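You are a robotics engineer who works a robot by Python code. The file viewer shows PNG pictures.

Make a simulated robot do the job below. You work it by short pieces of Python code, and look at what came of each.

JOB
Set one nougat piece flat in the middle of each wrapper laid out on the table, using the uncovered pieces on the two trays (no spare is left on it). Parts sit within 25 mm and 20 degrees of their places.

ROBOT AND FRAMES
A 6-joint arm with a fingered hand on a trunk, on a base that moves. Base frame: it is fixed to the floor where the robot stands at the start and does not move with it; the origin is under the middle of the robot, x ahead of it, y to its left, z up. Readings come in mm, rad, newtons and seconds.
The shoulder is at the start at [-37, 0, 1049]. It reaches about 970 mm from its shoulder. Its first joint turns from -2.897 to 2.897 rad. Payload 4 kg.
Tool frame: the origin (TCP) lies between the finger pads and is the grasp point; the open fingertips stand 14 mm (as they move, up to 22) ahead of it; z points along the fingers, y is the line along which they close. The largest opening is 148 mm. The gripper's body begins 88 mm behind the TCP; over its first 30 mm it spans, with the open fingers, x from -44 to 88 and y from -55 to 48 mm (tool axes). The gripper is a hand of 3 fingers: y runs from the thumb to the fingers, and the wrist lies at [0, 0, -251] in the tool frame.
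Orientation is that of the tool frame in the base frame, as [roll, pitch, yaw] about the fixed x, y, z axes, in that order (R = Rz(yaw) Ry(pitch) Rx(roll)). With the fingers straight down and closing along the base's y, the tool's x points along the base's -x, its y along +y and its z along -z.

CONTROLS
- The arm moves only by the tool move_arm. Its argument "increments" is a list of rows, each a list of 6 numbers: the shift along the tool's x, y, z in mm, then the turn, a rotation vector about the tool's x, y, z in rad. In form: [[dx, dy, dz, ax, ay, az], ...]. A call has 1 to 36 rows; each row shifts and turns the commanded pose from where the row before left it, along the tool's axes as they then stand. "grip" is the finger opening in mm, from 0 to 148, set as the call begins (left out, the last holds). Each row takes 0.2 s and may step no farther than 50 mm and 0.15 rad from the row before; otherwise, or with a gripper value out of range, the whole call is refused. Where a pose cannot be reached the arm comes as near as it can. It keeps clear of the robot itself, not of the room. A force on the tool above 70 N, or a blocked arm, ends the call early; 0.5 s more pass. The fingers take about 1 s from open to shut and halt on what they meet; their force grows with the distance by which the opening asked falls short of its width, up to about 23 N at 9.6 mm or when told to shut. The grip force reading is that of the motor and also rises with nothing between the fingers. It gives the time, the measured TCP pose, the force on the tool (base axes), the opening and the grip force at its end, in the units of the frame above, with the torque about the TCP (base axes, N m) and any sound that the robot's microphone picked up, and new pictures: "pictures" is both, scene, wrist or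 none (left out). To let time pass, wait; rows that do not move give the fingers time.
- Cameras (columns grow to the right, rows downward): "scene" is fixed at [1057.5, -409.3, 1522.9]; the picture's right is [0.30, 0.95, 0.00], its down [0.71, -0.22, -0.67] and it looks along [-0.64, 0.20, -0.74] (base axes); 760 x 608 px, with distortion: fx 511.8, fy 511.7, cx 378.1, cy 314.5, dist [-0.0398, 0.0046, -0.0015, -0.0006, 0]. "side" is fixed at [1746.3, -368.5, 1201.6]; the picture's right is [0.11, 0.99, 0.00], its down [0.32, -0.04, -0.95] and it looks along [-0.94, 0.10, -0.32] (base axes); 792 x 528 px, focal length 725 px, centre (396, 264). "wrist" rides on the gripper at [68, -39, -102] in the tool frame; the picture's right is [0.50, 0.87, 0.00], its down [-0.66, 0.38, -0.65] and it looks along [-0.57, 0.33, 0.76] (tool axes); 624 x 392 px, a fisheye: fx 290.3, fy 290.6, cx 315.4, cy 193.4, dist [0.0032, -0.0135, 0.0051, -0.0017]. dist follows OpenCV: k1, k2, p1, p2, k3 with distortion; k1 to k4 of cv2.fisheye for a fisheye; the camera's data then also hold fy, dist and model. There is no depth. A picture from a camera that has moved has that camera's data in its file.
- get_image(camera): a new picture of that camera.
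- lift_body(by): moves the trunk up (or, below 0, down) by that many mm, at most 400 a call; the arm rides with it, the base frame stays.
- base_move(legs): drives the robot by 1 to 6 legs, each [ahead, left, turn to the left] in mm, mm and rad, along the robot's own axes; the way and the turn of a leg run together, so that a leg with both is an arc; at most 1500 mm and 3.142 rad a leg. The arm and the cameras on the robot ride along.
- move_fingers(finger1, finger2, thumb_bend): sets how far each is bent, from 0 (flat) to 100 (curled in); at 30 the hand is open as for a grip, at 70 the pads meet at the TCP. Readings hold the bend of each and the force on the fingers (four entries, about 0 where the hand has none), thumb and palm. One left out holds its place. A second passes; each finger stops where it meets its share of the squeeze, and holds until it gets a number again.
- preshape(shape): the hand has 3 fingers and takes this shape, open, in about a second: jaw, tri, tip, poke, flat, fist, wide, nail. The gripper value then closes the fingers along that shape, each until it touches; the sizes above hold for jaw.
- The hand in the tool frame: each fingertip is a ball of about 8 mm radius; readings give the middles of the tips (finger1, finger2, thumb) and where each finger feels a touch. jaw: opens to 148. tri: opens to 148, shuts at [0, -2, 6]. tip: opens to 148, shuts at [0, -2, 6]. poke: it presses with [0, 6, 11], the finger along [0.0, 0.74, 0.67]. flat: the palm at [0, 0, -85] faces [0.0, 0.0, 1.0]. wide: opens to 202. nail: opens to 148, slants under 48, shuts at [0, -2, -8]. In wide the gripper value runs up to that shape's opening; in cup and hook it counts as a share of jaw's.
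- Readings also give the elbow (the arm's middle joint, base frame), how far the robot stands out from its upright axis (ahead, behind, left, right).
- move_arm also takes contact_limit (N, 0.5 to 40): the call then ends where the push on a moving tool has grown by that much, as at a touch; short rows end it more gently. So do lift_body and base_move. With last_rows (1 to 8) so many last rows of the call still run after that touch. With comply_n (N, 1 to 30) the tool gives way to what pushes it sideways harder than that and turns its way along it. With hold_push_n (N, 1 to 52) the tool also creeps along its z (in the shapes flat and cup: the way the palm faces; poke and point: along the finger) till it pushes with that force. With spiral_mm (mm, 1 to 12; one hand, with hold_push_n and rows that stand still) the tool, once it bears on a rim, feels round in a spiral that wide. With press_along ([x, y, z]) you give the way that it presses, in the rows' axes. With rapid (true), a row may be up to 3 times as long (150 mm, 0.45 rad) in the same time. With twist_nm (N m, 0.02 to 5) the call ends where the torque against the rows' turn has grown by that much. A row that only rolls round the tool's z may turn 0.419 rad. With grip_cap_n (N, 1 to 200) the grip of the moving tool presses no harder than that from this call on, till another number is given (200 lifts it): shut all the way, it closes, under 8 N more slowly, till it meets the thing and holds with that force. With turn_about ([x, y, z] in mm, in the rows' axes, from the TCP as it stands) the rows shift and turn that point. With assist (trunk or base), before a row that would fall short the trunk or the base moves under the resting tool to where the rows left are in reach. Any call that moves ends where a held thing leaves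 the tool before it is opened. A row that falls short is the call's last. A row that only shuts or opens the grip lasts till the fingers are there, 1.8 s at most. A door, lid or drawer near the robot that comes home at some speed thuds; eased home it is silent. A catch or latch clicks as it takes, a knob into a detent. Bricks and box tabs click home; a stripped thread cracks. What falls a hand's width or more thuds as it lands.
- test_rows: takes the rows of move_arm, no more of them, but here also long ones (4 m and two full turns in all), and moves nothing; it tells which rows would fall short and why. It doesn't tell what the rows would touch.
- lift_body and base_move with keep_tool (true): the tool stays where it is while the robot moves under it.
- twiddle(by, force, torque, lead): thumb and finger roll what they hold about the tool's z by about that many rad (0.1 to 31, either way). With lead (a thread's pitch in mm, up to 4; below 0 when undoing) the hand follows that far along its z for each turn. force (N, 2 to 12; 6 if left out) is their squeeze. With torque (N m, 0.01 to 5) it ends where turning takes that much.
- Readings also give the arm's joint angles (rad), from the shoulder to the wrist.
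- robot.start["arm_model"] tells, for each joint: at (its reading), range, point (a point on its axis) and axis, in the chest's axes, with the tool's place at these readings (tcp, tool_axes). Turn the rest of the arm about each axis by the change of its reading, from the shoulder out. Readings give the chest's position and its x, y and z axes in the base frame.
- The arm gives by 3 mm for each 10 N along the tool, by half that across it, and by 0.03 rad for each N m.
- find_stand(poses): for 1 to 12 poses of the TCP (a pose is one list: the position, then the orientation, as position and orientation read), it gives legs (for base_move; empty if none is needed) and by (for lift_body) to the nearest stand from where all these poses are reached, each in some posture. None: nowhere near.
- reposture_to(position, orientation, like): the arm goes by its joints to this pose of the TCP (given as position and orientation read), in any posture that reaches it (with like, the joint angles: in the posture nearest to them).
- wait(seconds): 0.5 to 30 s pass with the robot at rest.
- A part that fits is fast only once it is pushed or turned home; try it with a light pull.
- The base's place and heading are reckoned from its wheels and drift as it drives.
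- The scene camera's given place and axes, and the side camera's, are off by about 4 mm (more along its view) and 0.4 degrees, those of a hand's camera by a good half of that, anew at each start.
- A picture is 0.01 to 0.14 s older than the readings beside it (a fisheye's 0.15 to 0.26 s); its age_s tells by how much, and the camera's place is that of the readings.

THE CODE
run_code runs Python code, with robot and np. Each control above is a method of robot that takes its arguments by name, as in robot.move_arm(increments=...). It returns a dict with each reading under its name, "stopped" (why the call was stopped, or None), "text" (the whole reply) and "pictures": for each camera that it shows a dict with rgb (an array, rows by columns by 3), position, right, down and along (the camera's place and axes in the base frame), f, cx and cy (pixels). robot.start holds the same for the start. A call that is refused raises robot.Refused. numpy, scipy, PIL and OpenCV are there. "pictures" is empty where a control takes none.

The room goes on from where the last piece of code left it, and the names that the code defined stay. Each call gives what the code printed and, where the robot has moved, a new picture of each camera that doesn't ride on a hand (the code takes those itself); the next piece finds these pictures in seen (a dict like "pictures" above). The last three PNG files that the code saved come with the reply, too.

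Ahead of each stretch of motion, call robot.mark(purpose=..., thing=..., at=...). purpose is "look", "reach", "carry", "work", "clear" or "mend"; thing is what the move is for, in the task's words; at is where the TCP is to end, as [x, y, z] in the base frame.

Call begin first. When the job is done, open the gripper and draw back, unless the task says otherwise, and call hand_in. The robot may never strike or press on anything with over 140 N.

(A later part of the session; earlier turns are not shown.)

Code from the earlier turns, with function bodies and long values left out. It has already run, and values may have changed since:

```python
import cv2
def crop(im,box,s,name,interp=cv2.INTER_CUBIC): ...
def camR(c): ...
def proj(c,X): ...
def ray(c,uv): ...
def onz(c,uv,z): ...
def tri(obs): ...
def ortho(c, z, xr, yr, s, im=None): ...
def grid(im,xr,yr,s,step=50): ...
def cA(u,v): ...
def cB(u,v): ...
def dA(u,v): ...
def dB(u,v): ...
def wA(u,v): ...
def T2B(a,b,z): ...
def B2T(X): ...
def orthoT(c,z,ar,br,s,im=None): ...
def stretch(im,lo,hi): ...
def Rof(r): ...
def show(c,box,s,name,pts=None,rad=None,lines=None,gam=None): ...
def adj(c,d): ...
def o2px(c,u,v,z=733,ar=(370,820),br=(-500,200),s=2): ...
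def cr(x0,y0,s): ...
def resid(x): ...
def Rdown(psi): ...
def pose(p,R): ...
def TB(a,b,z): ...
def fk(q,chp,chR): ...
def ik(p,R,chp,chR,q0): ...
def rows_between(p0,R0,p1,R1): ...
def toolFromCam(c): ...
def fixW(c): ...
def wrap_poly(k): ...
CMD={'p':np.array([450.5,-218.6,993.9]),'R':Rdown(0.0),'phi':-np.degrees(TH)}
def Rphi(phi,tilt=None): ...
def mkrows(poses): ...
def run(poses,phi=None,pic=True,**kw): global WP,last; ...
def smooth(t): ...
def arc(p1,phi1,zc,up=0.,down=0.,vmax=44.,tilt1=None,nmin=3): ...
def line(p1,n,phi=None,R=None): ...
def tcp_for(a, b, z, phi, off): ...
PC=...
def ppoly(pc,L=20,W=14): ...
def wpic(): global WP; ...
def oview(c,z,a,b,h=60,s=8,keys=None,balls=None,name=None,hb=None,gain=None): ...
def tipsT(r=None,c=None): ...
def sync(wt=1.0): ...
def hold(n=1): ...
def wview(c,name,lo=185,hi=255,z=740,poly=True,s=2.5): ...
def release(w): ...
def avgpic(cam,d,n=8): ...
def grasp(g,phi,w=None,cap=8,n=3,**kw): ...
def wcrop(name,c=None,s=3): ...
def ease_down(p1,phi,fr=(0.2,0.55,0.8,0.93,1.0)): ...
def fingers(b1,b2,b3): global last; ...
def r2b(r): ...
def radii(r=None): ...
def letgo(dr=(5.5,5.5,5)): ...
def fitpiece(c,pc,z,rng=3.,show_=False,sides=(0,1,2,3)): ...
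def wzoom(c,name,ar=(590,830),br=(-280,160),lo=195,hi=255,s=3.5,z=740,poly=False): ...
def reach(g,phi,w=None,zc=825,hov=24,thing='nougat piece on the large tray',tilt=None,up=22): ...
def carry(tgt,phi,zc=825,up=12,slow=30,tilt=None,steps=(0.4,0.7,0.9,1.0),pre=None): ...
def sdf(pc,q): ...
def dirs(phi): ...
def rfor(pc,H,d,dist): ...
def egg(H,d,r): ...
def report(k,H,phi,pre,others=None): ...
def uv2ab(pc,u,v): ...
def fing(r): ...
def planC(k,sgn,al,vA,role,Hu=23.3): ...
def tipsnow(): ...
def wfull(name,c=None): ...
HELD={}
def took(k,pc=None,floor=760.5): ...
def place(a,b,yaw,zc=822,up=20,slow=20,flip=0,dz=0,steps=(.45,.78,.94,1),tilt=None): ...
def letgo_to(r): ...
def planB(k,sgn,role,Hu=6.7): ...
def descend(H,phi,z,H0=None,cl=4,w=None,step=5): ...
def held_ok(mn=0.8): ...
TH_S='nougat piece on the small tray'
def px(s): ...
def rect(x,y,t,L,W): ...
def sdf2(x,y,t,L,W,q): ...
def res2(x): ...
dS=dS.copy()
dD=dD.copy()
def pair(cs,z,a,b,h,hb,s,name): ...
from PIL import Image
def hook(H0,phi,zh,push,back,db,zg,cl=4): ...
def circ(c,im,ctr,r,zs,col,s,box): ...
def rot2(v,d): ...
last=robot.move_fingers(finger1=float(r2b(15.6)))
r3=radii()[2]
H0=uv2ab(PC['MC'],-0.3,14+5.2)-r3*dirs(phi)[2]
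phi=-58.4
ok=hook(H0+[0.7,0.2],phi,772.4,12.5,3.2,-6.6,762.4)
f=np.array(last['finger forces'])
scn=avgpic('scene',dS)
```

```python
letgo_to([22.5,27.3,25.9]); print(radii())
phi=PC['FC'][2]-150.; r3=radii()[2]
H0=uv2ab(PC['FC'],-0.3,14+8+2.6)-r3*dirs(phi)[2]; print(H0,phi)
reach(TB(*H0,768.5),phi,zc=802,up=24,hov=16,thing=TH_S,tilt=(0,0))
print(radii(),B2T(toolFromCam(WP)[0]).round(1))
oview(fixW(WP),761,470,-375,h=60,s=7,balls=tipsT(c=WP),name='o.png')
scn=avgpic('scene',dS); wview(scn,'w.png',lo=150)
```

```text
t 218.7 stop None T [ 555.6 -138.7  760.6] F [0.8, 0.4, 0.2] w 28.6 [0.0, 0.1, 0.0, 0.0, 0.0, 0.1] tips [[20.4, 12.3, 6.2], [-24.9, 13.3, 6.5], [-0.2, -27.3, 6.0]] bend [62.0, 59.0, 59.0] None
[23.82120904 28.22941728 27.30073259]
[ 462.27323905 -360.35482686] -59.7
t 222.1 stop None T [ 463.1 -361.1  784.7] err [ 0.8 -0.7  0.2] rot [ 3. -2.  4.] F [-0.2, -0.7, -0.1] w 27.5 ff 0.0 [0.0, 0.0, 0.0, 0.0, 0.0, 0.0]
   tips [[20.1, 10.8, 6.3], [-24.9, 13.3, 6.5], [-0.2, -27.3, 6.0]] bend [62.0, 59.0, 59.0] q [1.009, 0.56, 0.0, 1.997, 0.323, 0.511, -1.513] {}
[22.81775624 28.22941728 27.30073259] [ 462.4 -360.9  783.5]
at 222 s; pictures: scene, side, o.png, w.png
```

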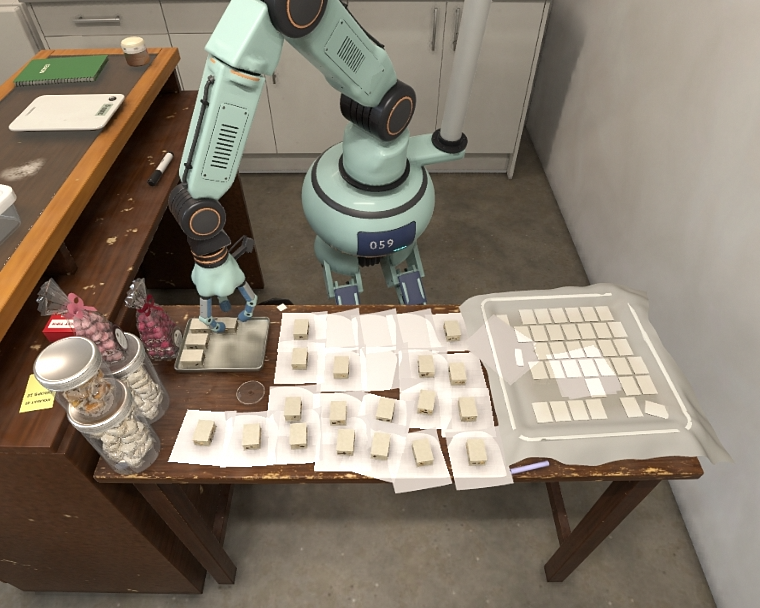

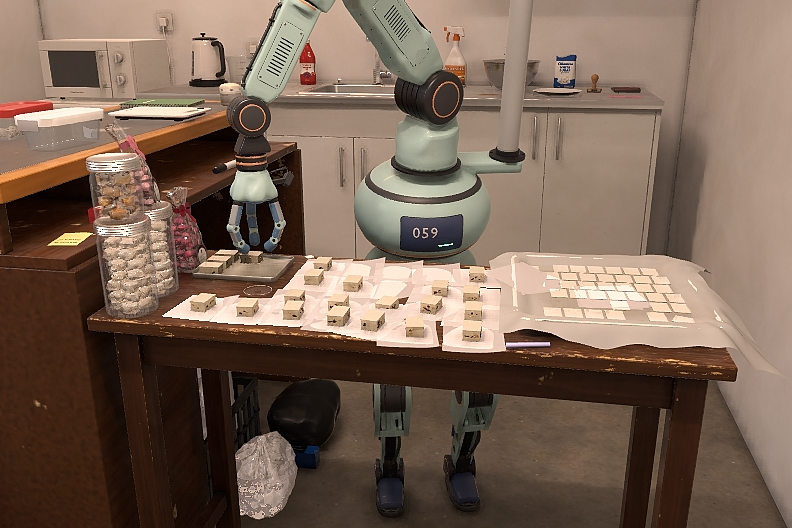

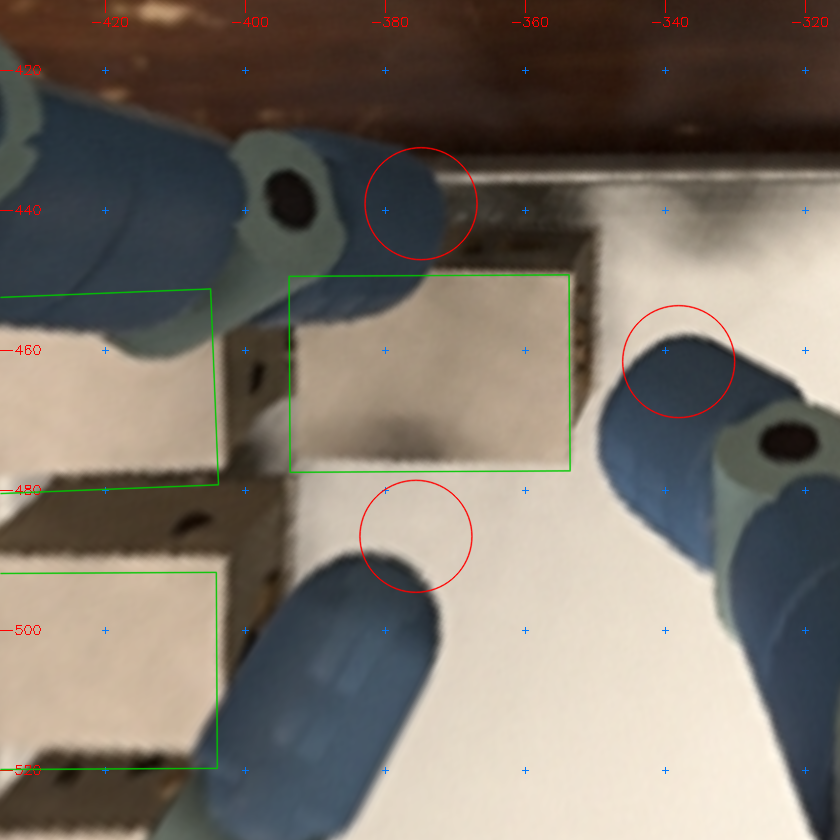

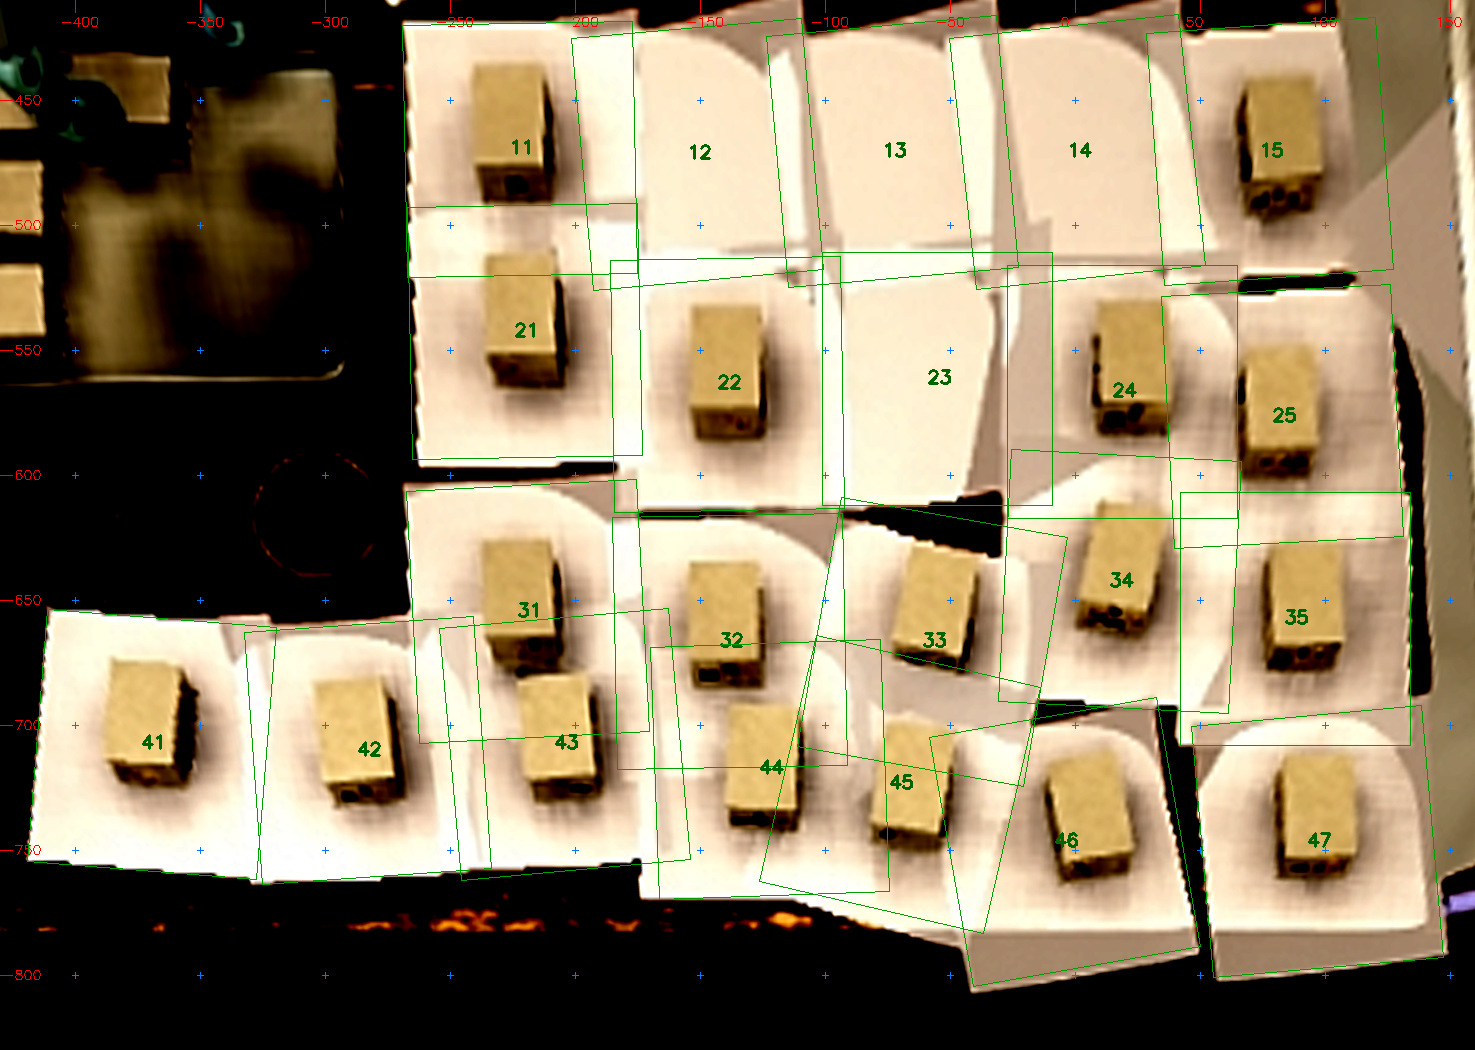

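```python
ok=hook(H0+[0.0,1.0],phi,768.5,14.6,1.8,-5.8,762.4)
f=np.array(last['finger forces'])
if ok and f.max()<2.5:
    fingers(*r2b([17.0,21.3,21.3])); print(radii(), held_ok())
    wpic(); print(B2T(toolFromCam(WP)[0]).round(1))
oview(fixW(WP),761,475,-372,h=55,s=8,balls=tipsT(c=WP),name='o0.png')
if ok and held_ok():
    q=uv2ab((*B2T(CMD['p'])[:2],phi+150),-7.8,0); print(q)
    took('FC',pc=(q[0],q[1],phi+150,761),floor=743.2); HELD['dphi']+=180
    place(471.5,-151.5,4,zc=802,up=22,slow=22,dz=-0.4)
    print(radii(),held_ok())
    scn=avgpic('scene',dS); oview(scn,758,470,-151,h=70,s=6,keys=[],name='o.png'); wfull('wf.png')
```

```text
t 224.9 stop None T [ 475.  -365.1  763.2] err [-0.1  0.1  0.8] rot [ 1. -3.  6.] F [-0.4, -0.2, 0.1] w 27.8 ff 0.0 [0.0, 0.0, 0.1, 0.0, 0.0, 0.0]
   tips [[20.1, 10.8, 6.3], [-24.9, 13.3, 6.5], [-0.2, -27.3, 6.0]] bend [62.0, 59.0, 59.0] q [0.991, 0.623, 0.0, 1.95, 0.33, 0.494, -1.504] {}
   r [22.8 28.2 27.3] cam [ 474.6 -364.8  761.6]
t 226.0 stop None T [ 475.  -365.1  763.5] F [0.1, -0.1, 1.2] w 20.1 [3.1, 4.4, 0.0, 0.0, 4.0, 0.0] tips [[15.1, 8.5, 5.2], [-20.3, 12.4, 6.0], [-0.2, -23.1, 6.4]] bend [65.0, 62.0, 62.0] [[10.4, 4.8, 6.1], [-16.9, 5.7, 5.5], [-3.5, -17.9, 6.0]]
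[17.328012   23.78760181 23.10086578] True
[ 474.5 -364.9  761.8]
[ 475.11407957 -372.95471993]
{'off': array([-6.97151215, -3.78012857]), 'dphi': np.float64(-150.0), 'h': np.float64(19.375421776556664)}
t 230.0 stop None T [ 463.7 -152.9  761.3] err [ 0.1 -0.7  2.7] rot [ 1. -4. -0.] F [0.3, -0.5, -0.4] w 20.0 ff 5.5 [3.2, 4.2, 0.0, 0.0, 3.8, 0.1]
   tips [[14.7, 9.1, 5.4], [-20.3, 12.4, 6.0], [-0.2, -23.1, 6.4]] bend [65.0, 62.0, 62.0] q [0.541, 0.438, 0.0, 2.316, 0.393, 0.248, -2.777] {'touch': [[9.7, 5.8, 6.2], [-17.4, 6.4, 6.1], [-2.7, -18.2, 6.1]]}
[17.28872465 23.78760181 23.10086578] True
at 230 s; pictures: scene, side, o0.png, o.png, wf.png
```

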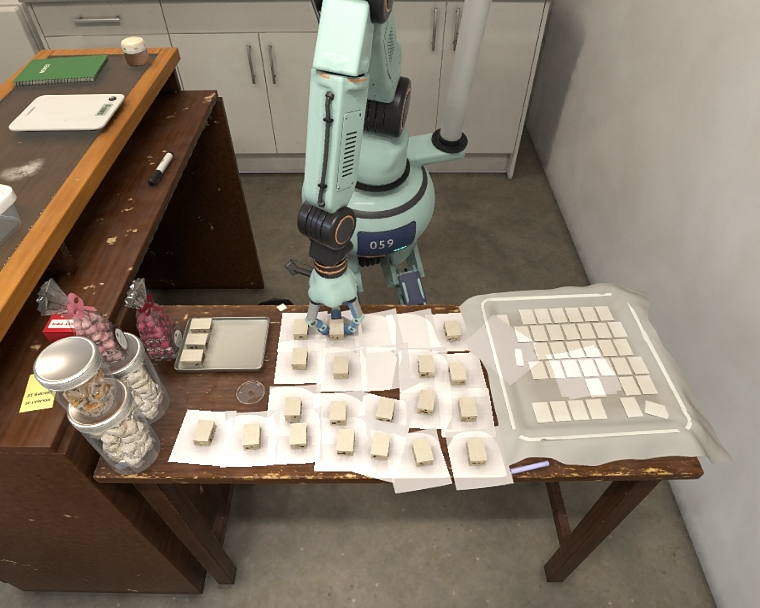

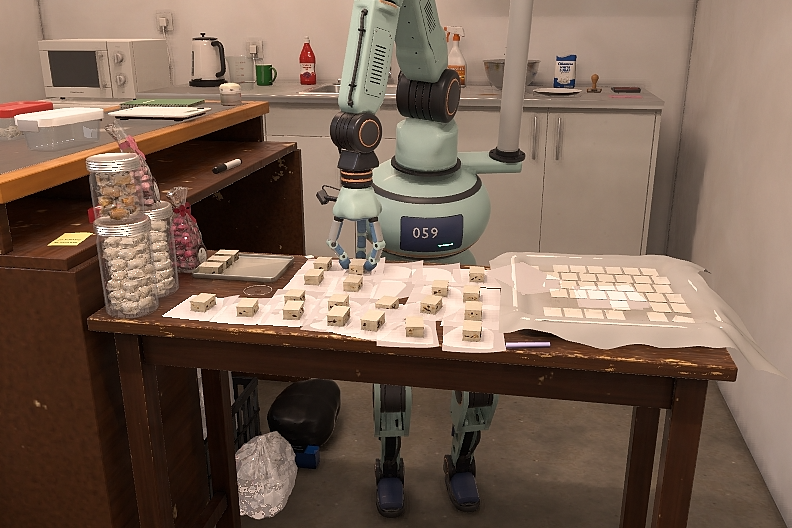

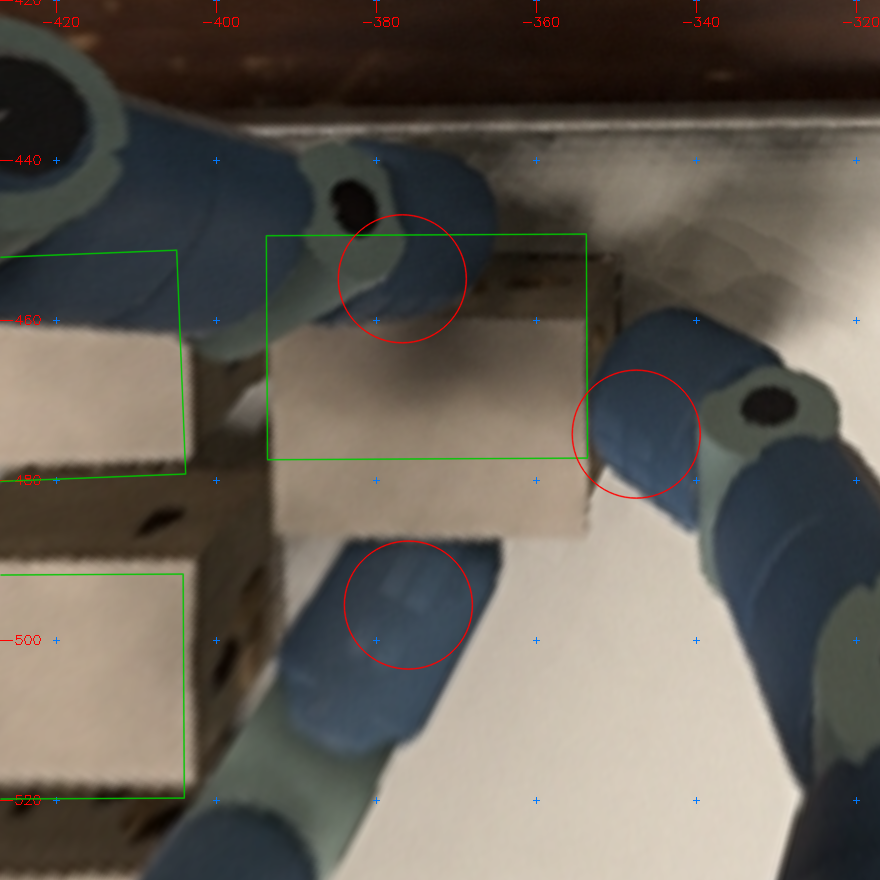

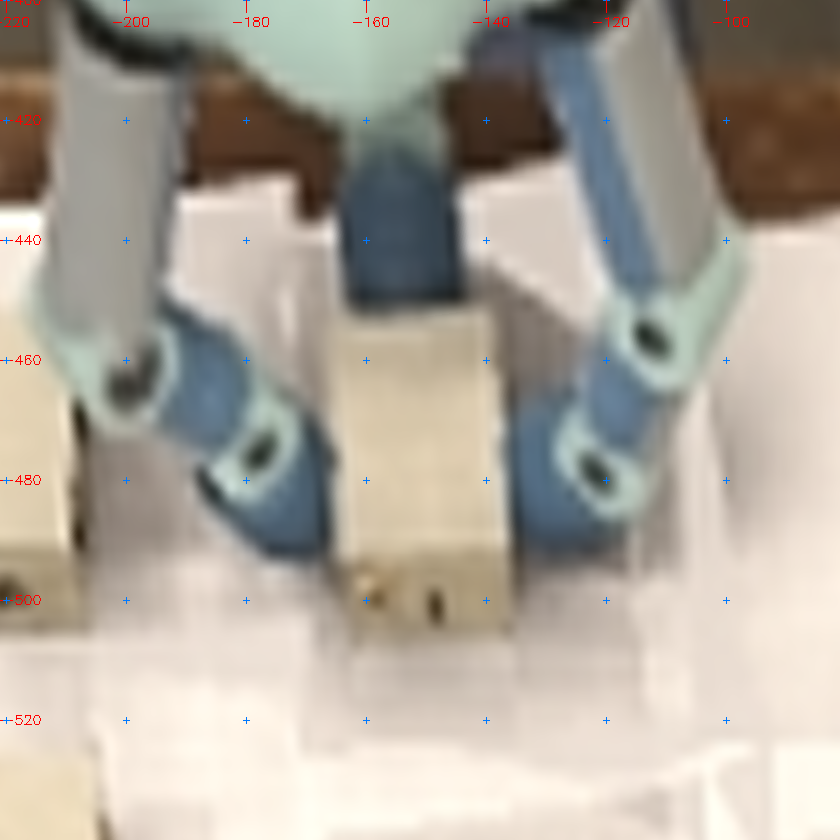

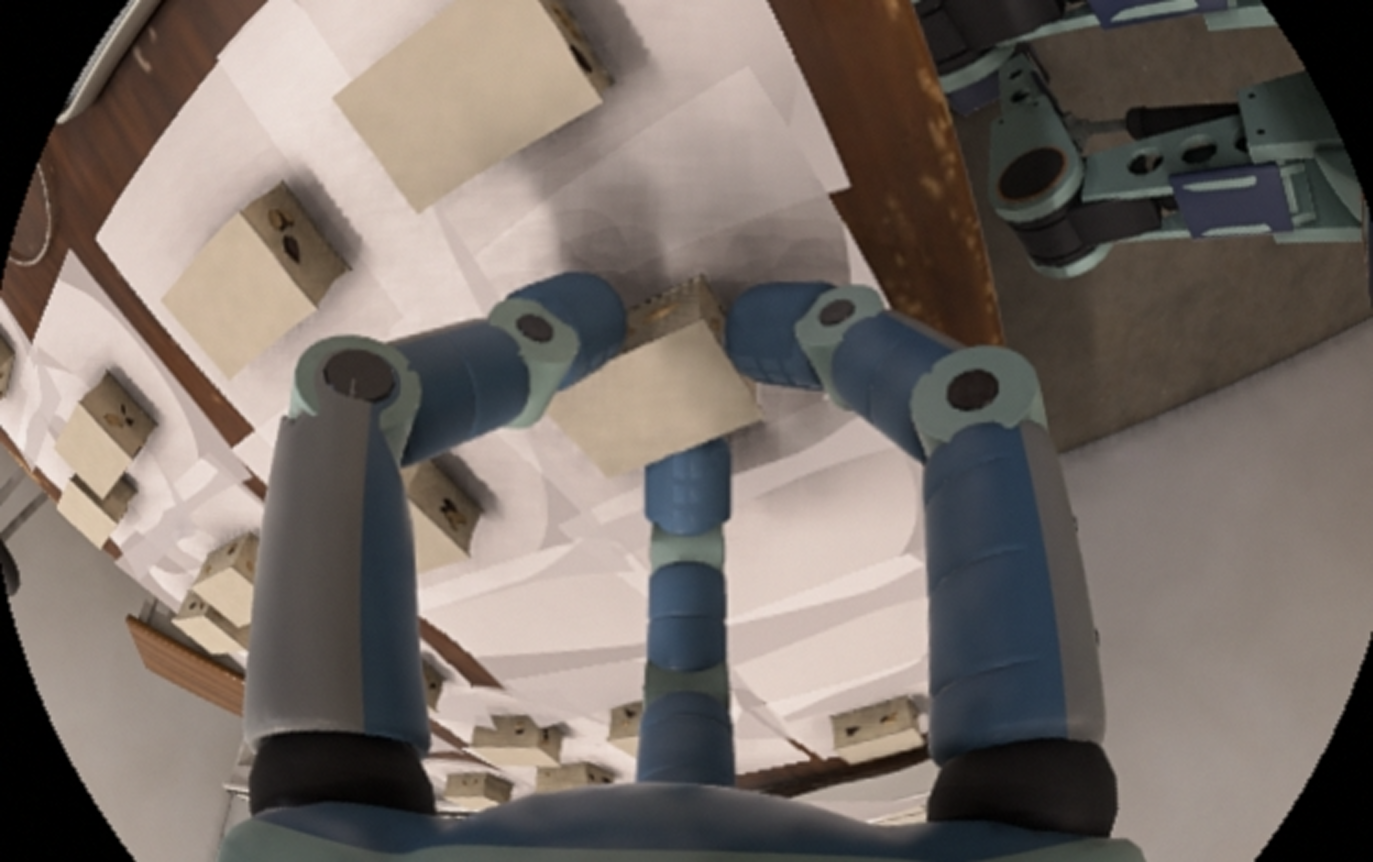

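```python
sd=avgpic('side',dD)
for k in PC:
    f_=fitpiece(scn,PC[k],761,rng=2.3); print(k,PC[k],f_); PC[k]=f_
for c,box,nm in ((scn,(110,265,230,385),'c1.png'),(sd,(140,175,260,295),'c2.png')):
    s=8
    im=np.array(Image.fromarray(np.clip(c['rgb'],0,255).astype(np.uint8)).crop(box).resize(((box[2]-box[0])*s,(box[3]-box[1])*s),Image.BICUBIC))
    circ(c,im,(503,-487),30,(740,770),(0,255,0),s,box); circ(c,im,(503,-487),26,(797,),(255,255,0),s,box); circ(c,im,(503,-487),20,(825,),(0,255,255),s,box)
    Image.fromarray(im).save(nm)
# finger outline from the side: how far do knuckles stand out
p=B2T(np.array(last['position'])); print(p,CMD['phi'],radii())
box=(310,190,400,285); s=10
im=np.array(Image.fromarray(np.clip(sd['rgb'],0,255).astype(np.uint8)).crop(box).resize(((box[2]-box[0])*s,(box[3]-box[1])*s),Image.BICUBIC))
D=dirs(CMD['phi'])
for i in (1,2):
    for r_ in (30,40,50,60):
        for dz in (0,15,30,45,60):
            q=(proj(sd,TB(*(p[:2]+r_*D[i]),p[2]+dz))+.5-np.array(box[:2]))*s
            cv2.circle(im,tuple(int(v) for v in q),3,(255,0,0),-1)
Image.fromarray(im).save('c3.png')
```

```text
FL (np.float64(466.0), np.float64(-424.4), np.float64(92.3), 761) (np.float64(466.0), np.float64(-424.4), np.float64(92.3), 761)
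ML (np.float64(505.8), np.float64(-424.1), np.float64(90.3), 761) (np.float64(505.8), np.float64(-423.8), np.float64(90.3), 761)
NL (np.float64(545.7), np.float64(-423.4), np.float64(91.3), 761) (np.float64(545.7), np.float64(-423.4), np.float64(91.3), 761)
[ 463.74939218 -152.9257377   761.3       ] 34.0 [17.28872465 23.78760181 23.10086578]
at 230 s; pictures: c1.png, c2.png, c3.png
```

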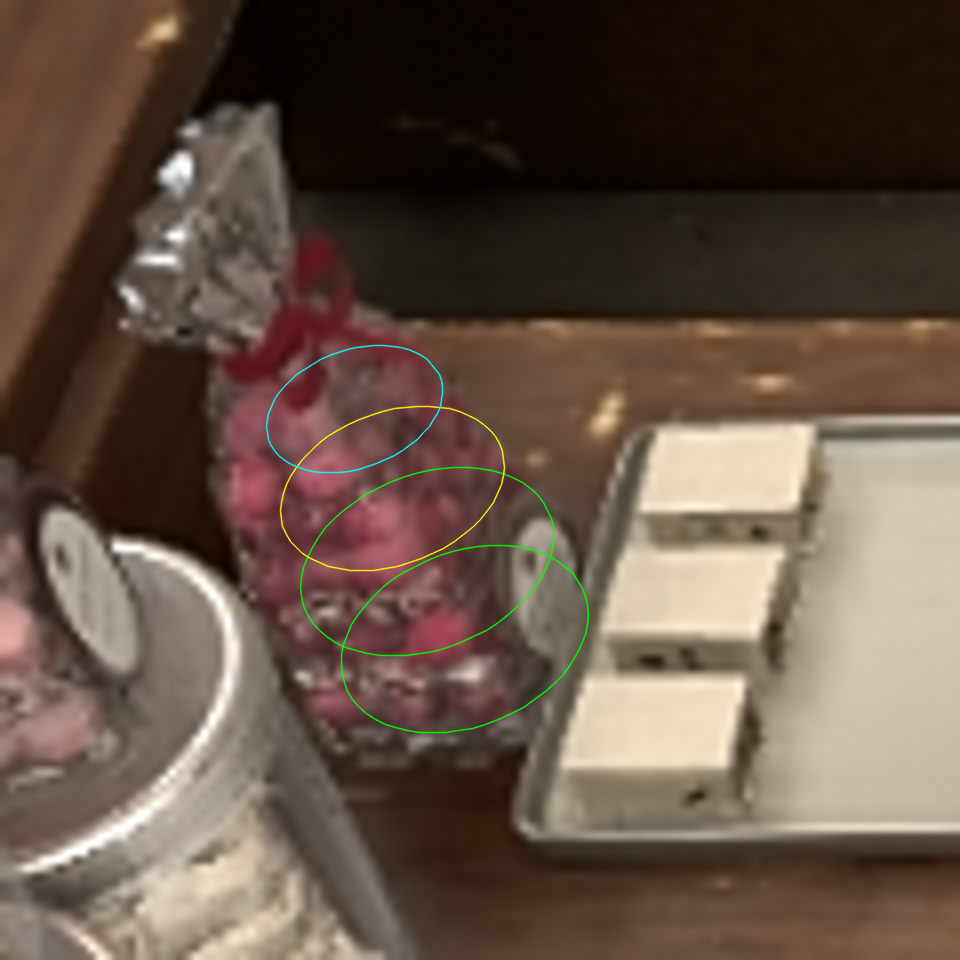

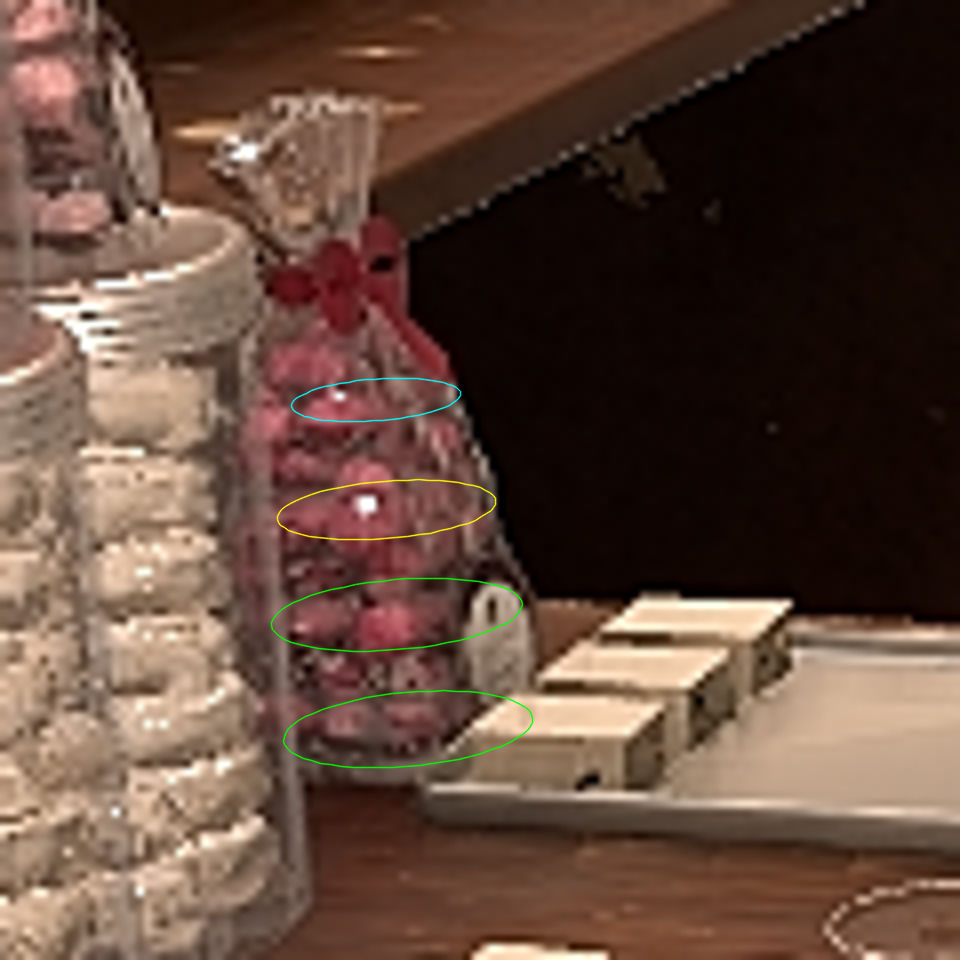

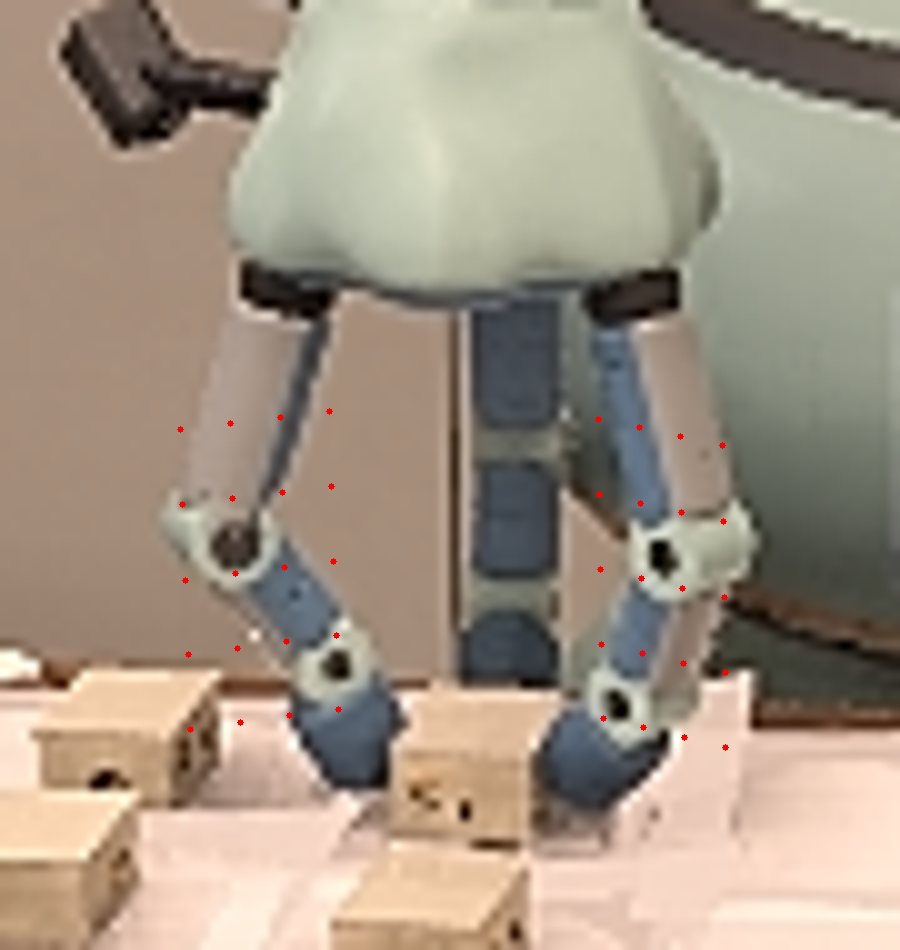

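```python
letgo_to([22.5,27.3,25.7]); print(radii())
phi=PC['NL'][2]-150.3; r3=radii()[2]
H0=uv2ab(PC['NL'],0.6,14+5.7)-r3*dirs(phi)[2]; print(H0,phi)
reach(TB(*H0,770.8),phi,zc=804,up=24,hov=13,thing=TH_S,tilt=(-5,0))
print(radii(),B2T(toolFromCam(WP)[0]).round(1))
oview(fixW(WP),761,535,-420,h=60,s=7,balls=tipsT(c=WP),name='o.png')
scn=avgpic('scene',dS); wview(scn,'w.png',lo=150); wfull('wf.png')
```

```text
t 231.0 stop None T [ 463.7 -152.8  761.6] F [0.1, 0.2, 0.0] w 28.1 [0.1, 0.0, 0.0, 0.0, 0.0, 0.0] tips [[19.4, 12.5, 5.9], [-25.2, 14.1, 5.9], [-0.7, -26.6, 6.3]] bend [62.0, 59.0, 60.0] None
[23.07834483 28.876461   26.60920893]
[ 548.80000199 -409.54233916] -59.000000000000014
t 234.4 stop None T [ 549.1 -408.7  782.8] err [ 0.3  0.8 -1. ] rot [1. 2. 2.] F [-1.0, -0.4, 0.0] w 27.9 ff 0.1 [0.1, 0.0, 0.0, 0.0, 0.0, 0.0]
   tips [[20.1, 11.0, 6.2], [-25.2, 14.1, 5.9], [-0.7, -26.6, 6.3]] bend [62.0, 59.0, 60.0] q [0.939, 0.696, 0.0, 1.677, 0.129, 0.614, -1.271] {}
[22.91309669 28.876461   26.60920893] [ 548.4 -407.6  781.4]
at 234 s; pictures: scene, side, o.png, w.png, wf.png
```

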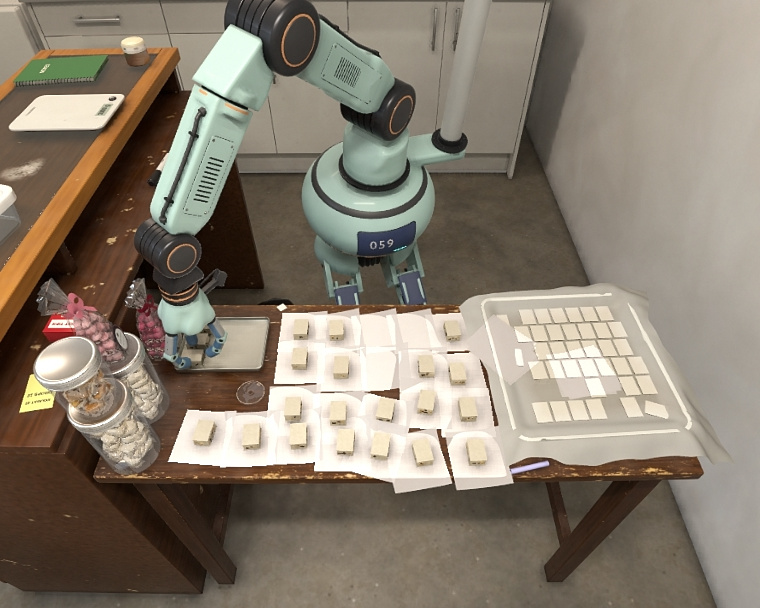

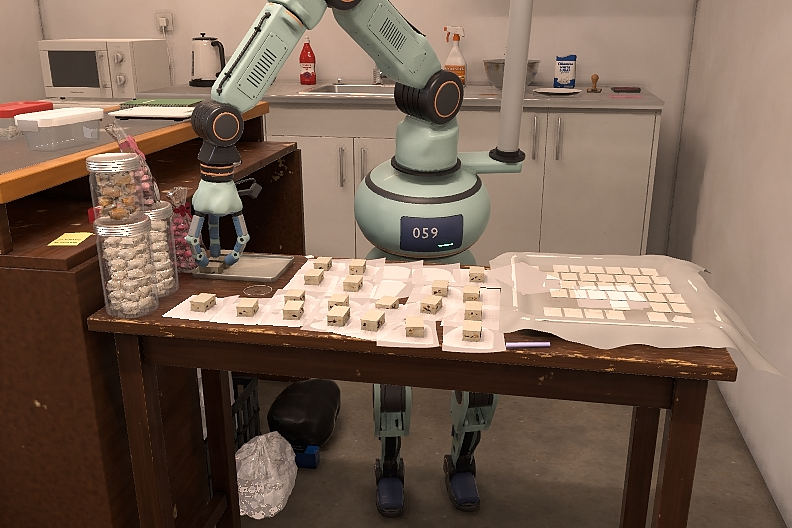

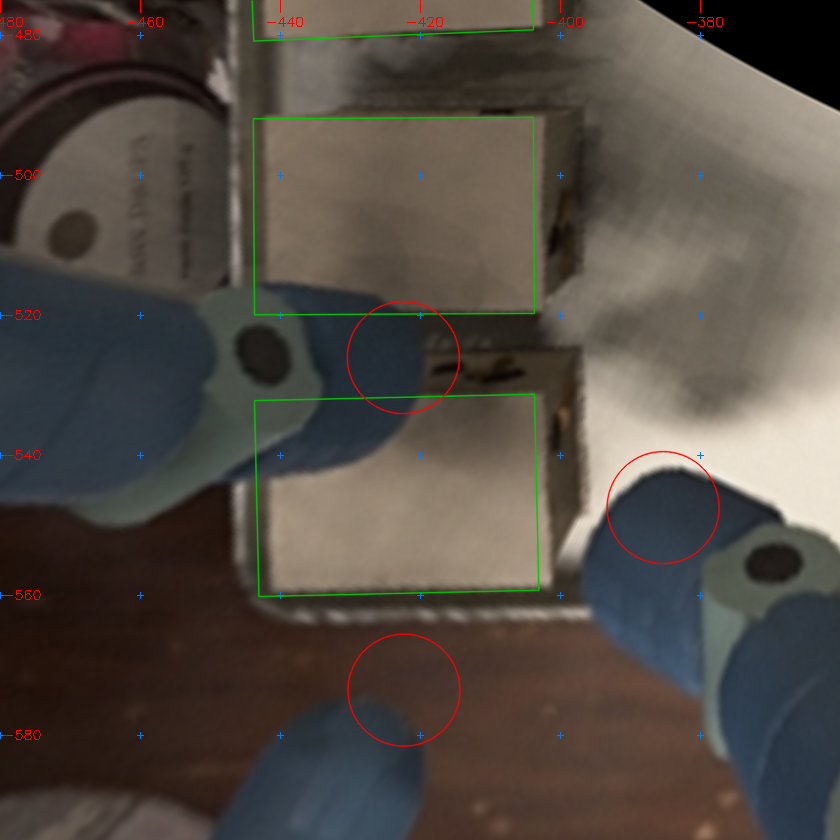

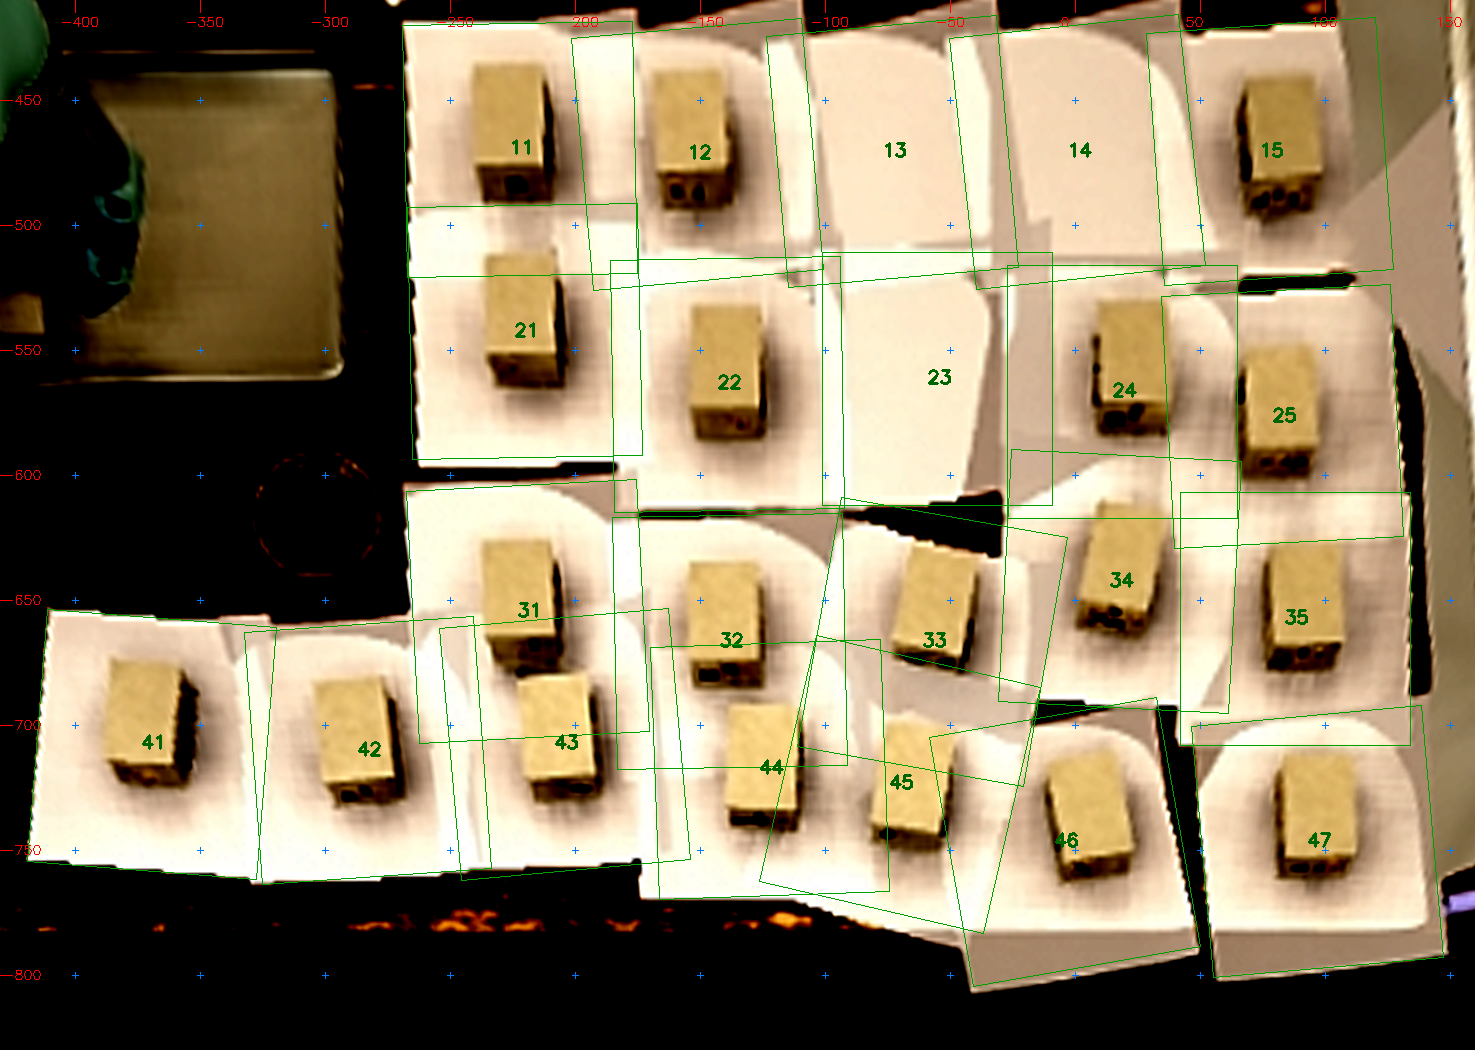

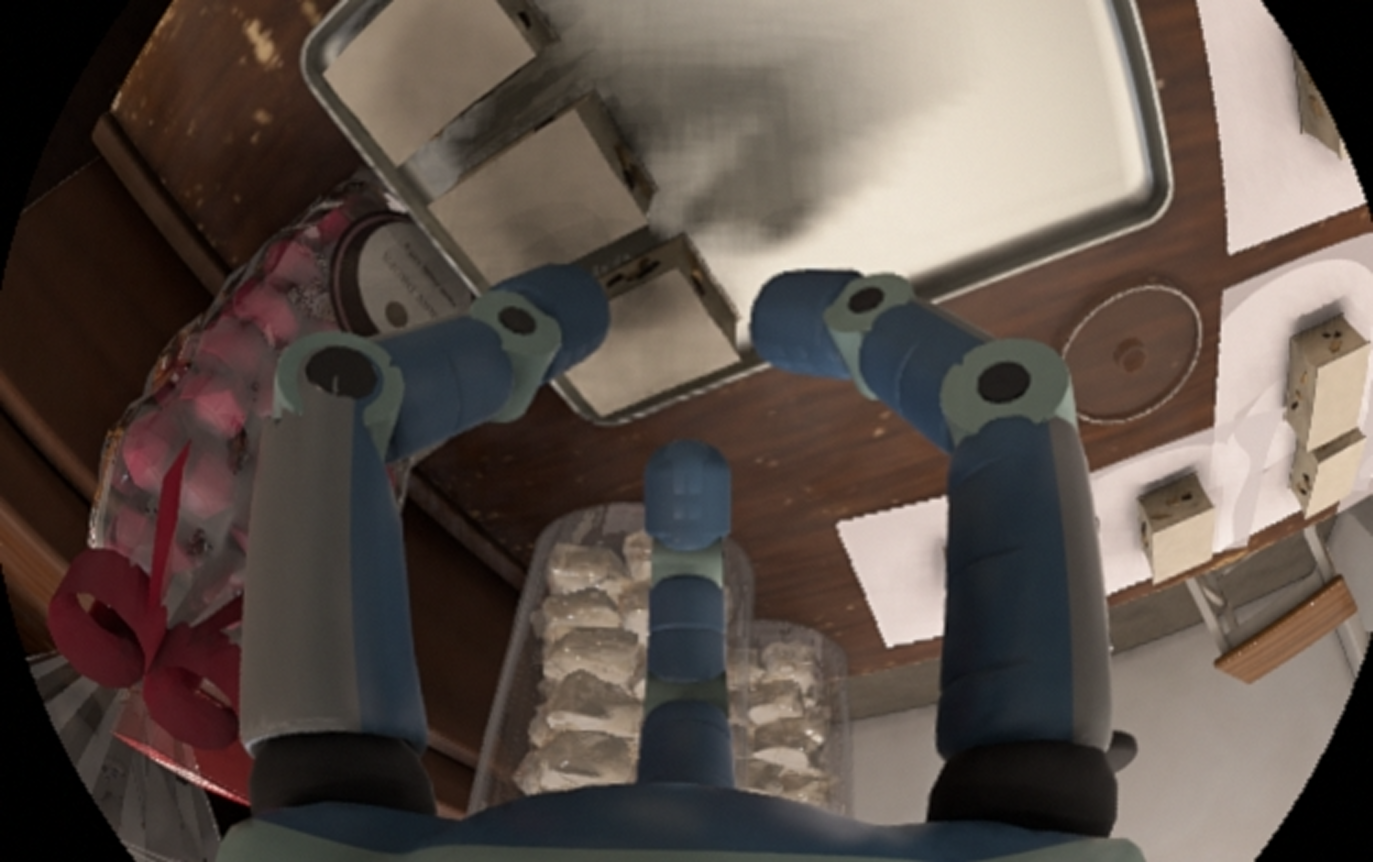

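```python
wr=avgpic('wrist',None); sd=avgpic('side',dD)
def jarview(ctr,r):
    for c,box,nm,s in ((scn,(90,320,200,440),'c1.png',8),(sd,(120,190,230,310),'c2.png',8),(wr,(190,190,420,392),'c3.png',5)):
        im=np.array(Image.fromarray(np.clip(c['rgb'],0,255).astype(np.uint8)).crop(box).resize(((box[2]-box[0])*s,(box[3]-box[1])*s),Image.BICUBIC))
        circ(c,im,ctr,r,(740,770,802,840),(255,255,0),s,box)
        Image.fromarray(im).save(nm)
jarview((634,-494),42)
```

```text
at 234 s; pictures: c1.png, c2.png, c3.png
```

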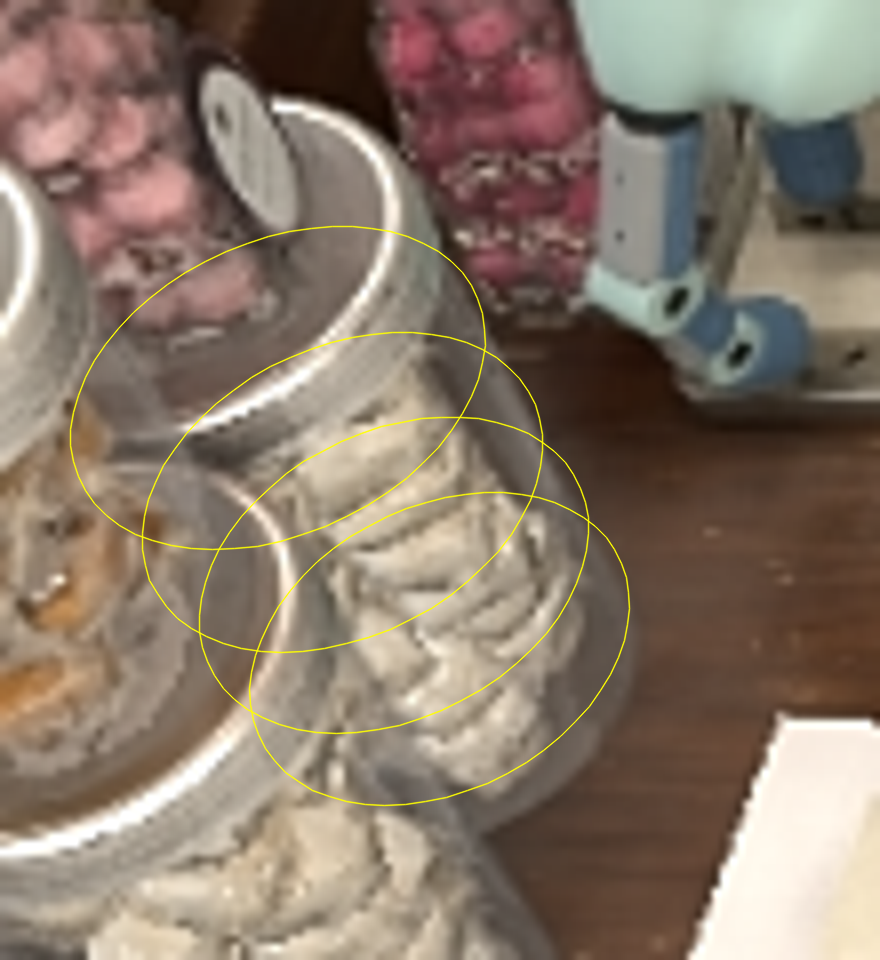

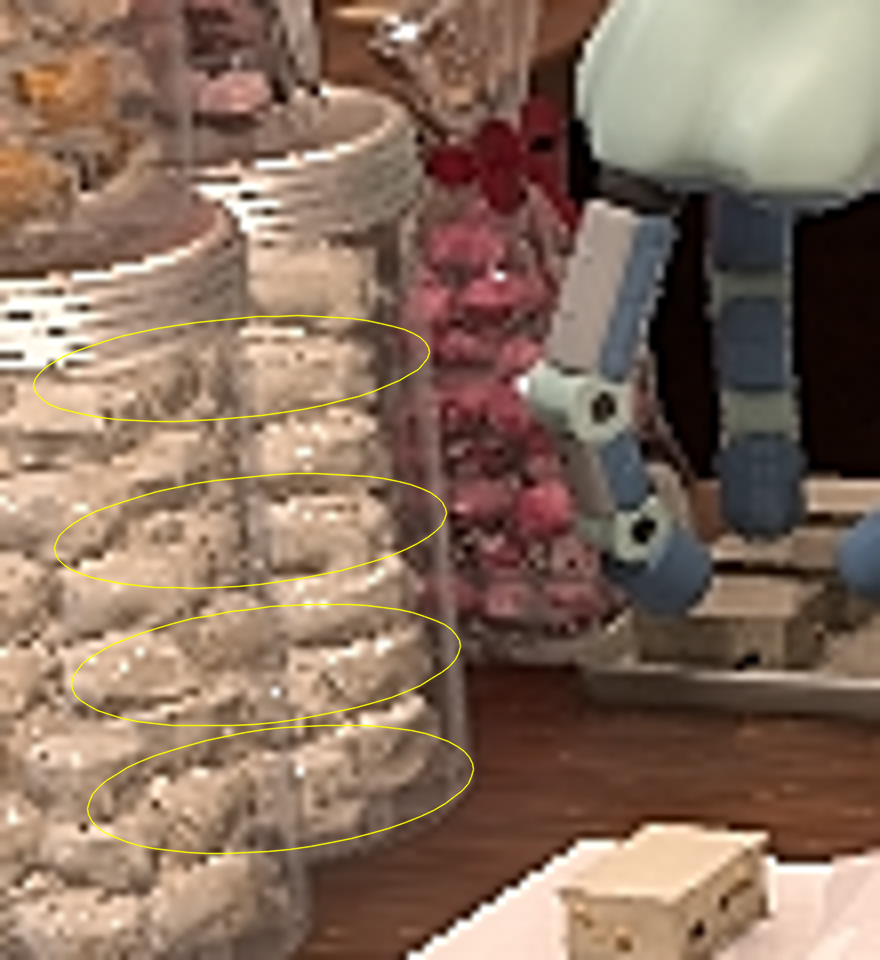

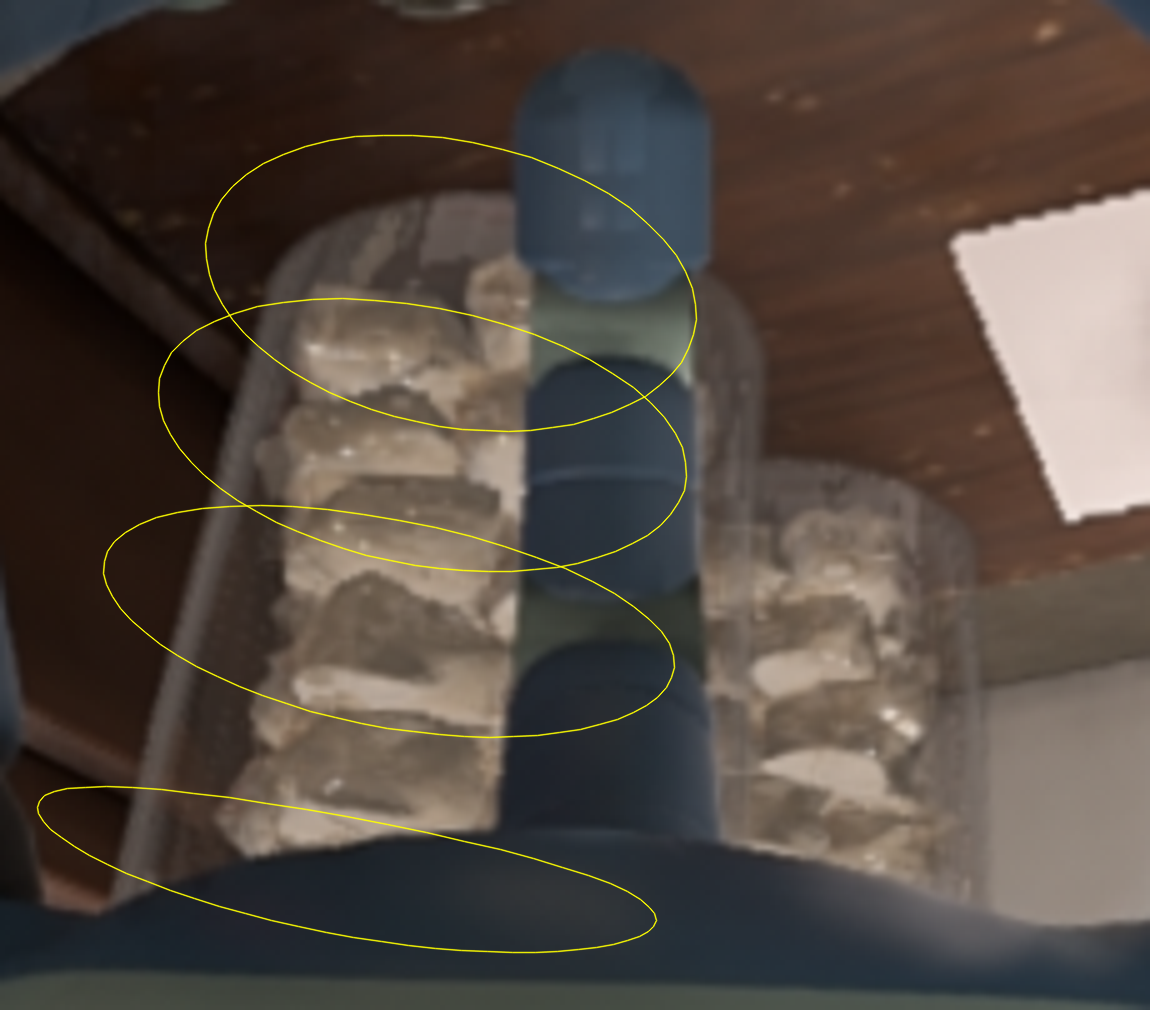

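```python
jarview((646,-489),43)
k2=np.array([554.5,-415+3.5])+57*dirs(phi)[1]; print(k2,np.linalg.norm(k2-[646,-489])-43-13)
```

```text
[ 604.35332331 -439.13414835] 8.969599351947508
at 234 s; pictures: c1.png, c2.png, c3.png
```

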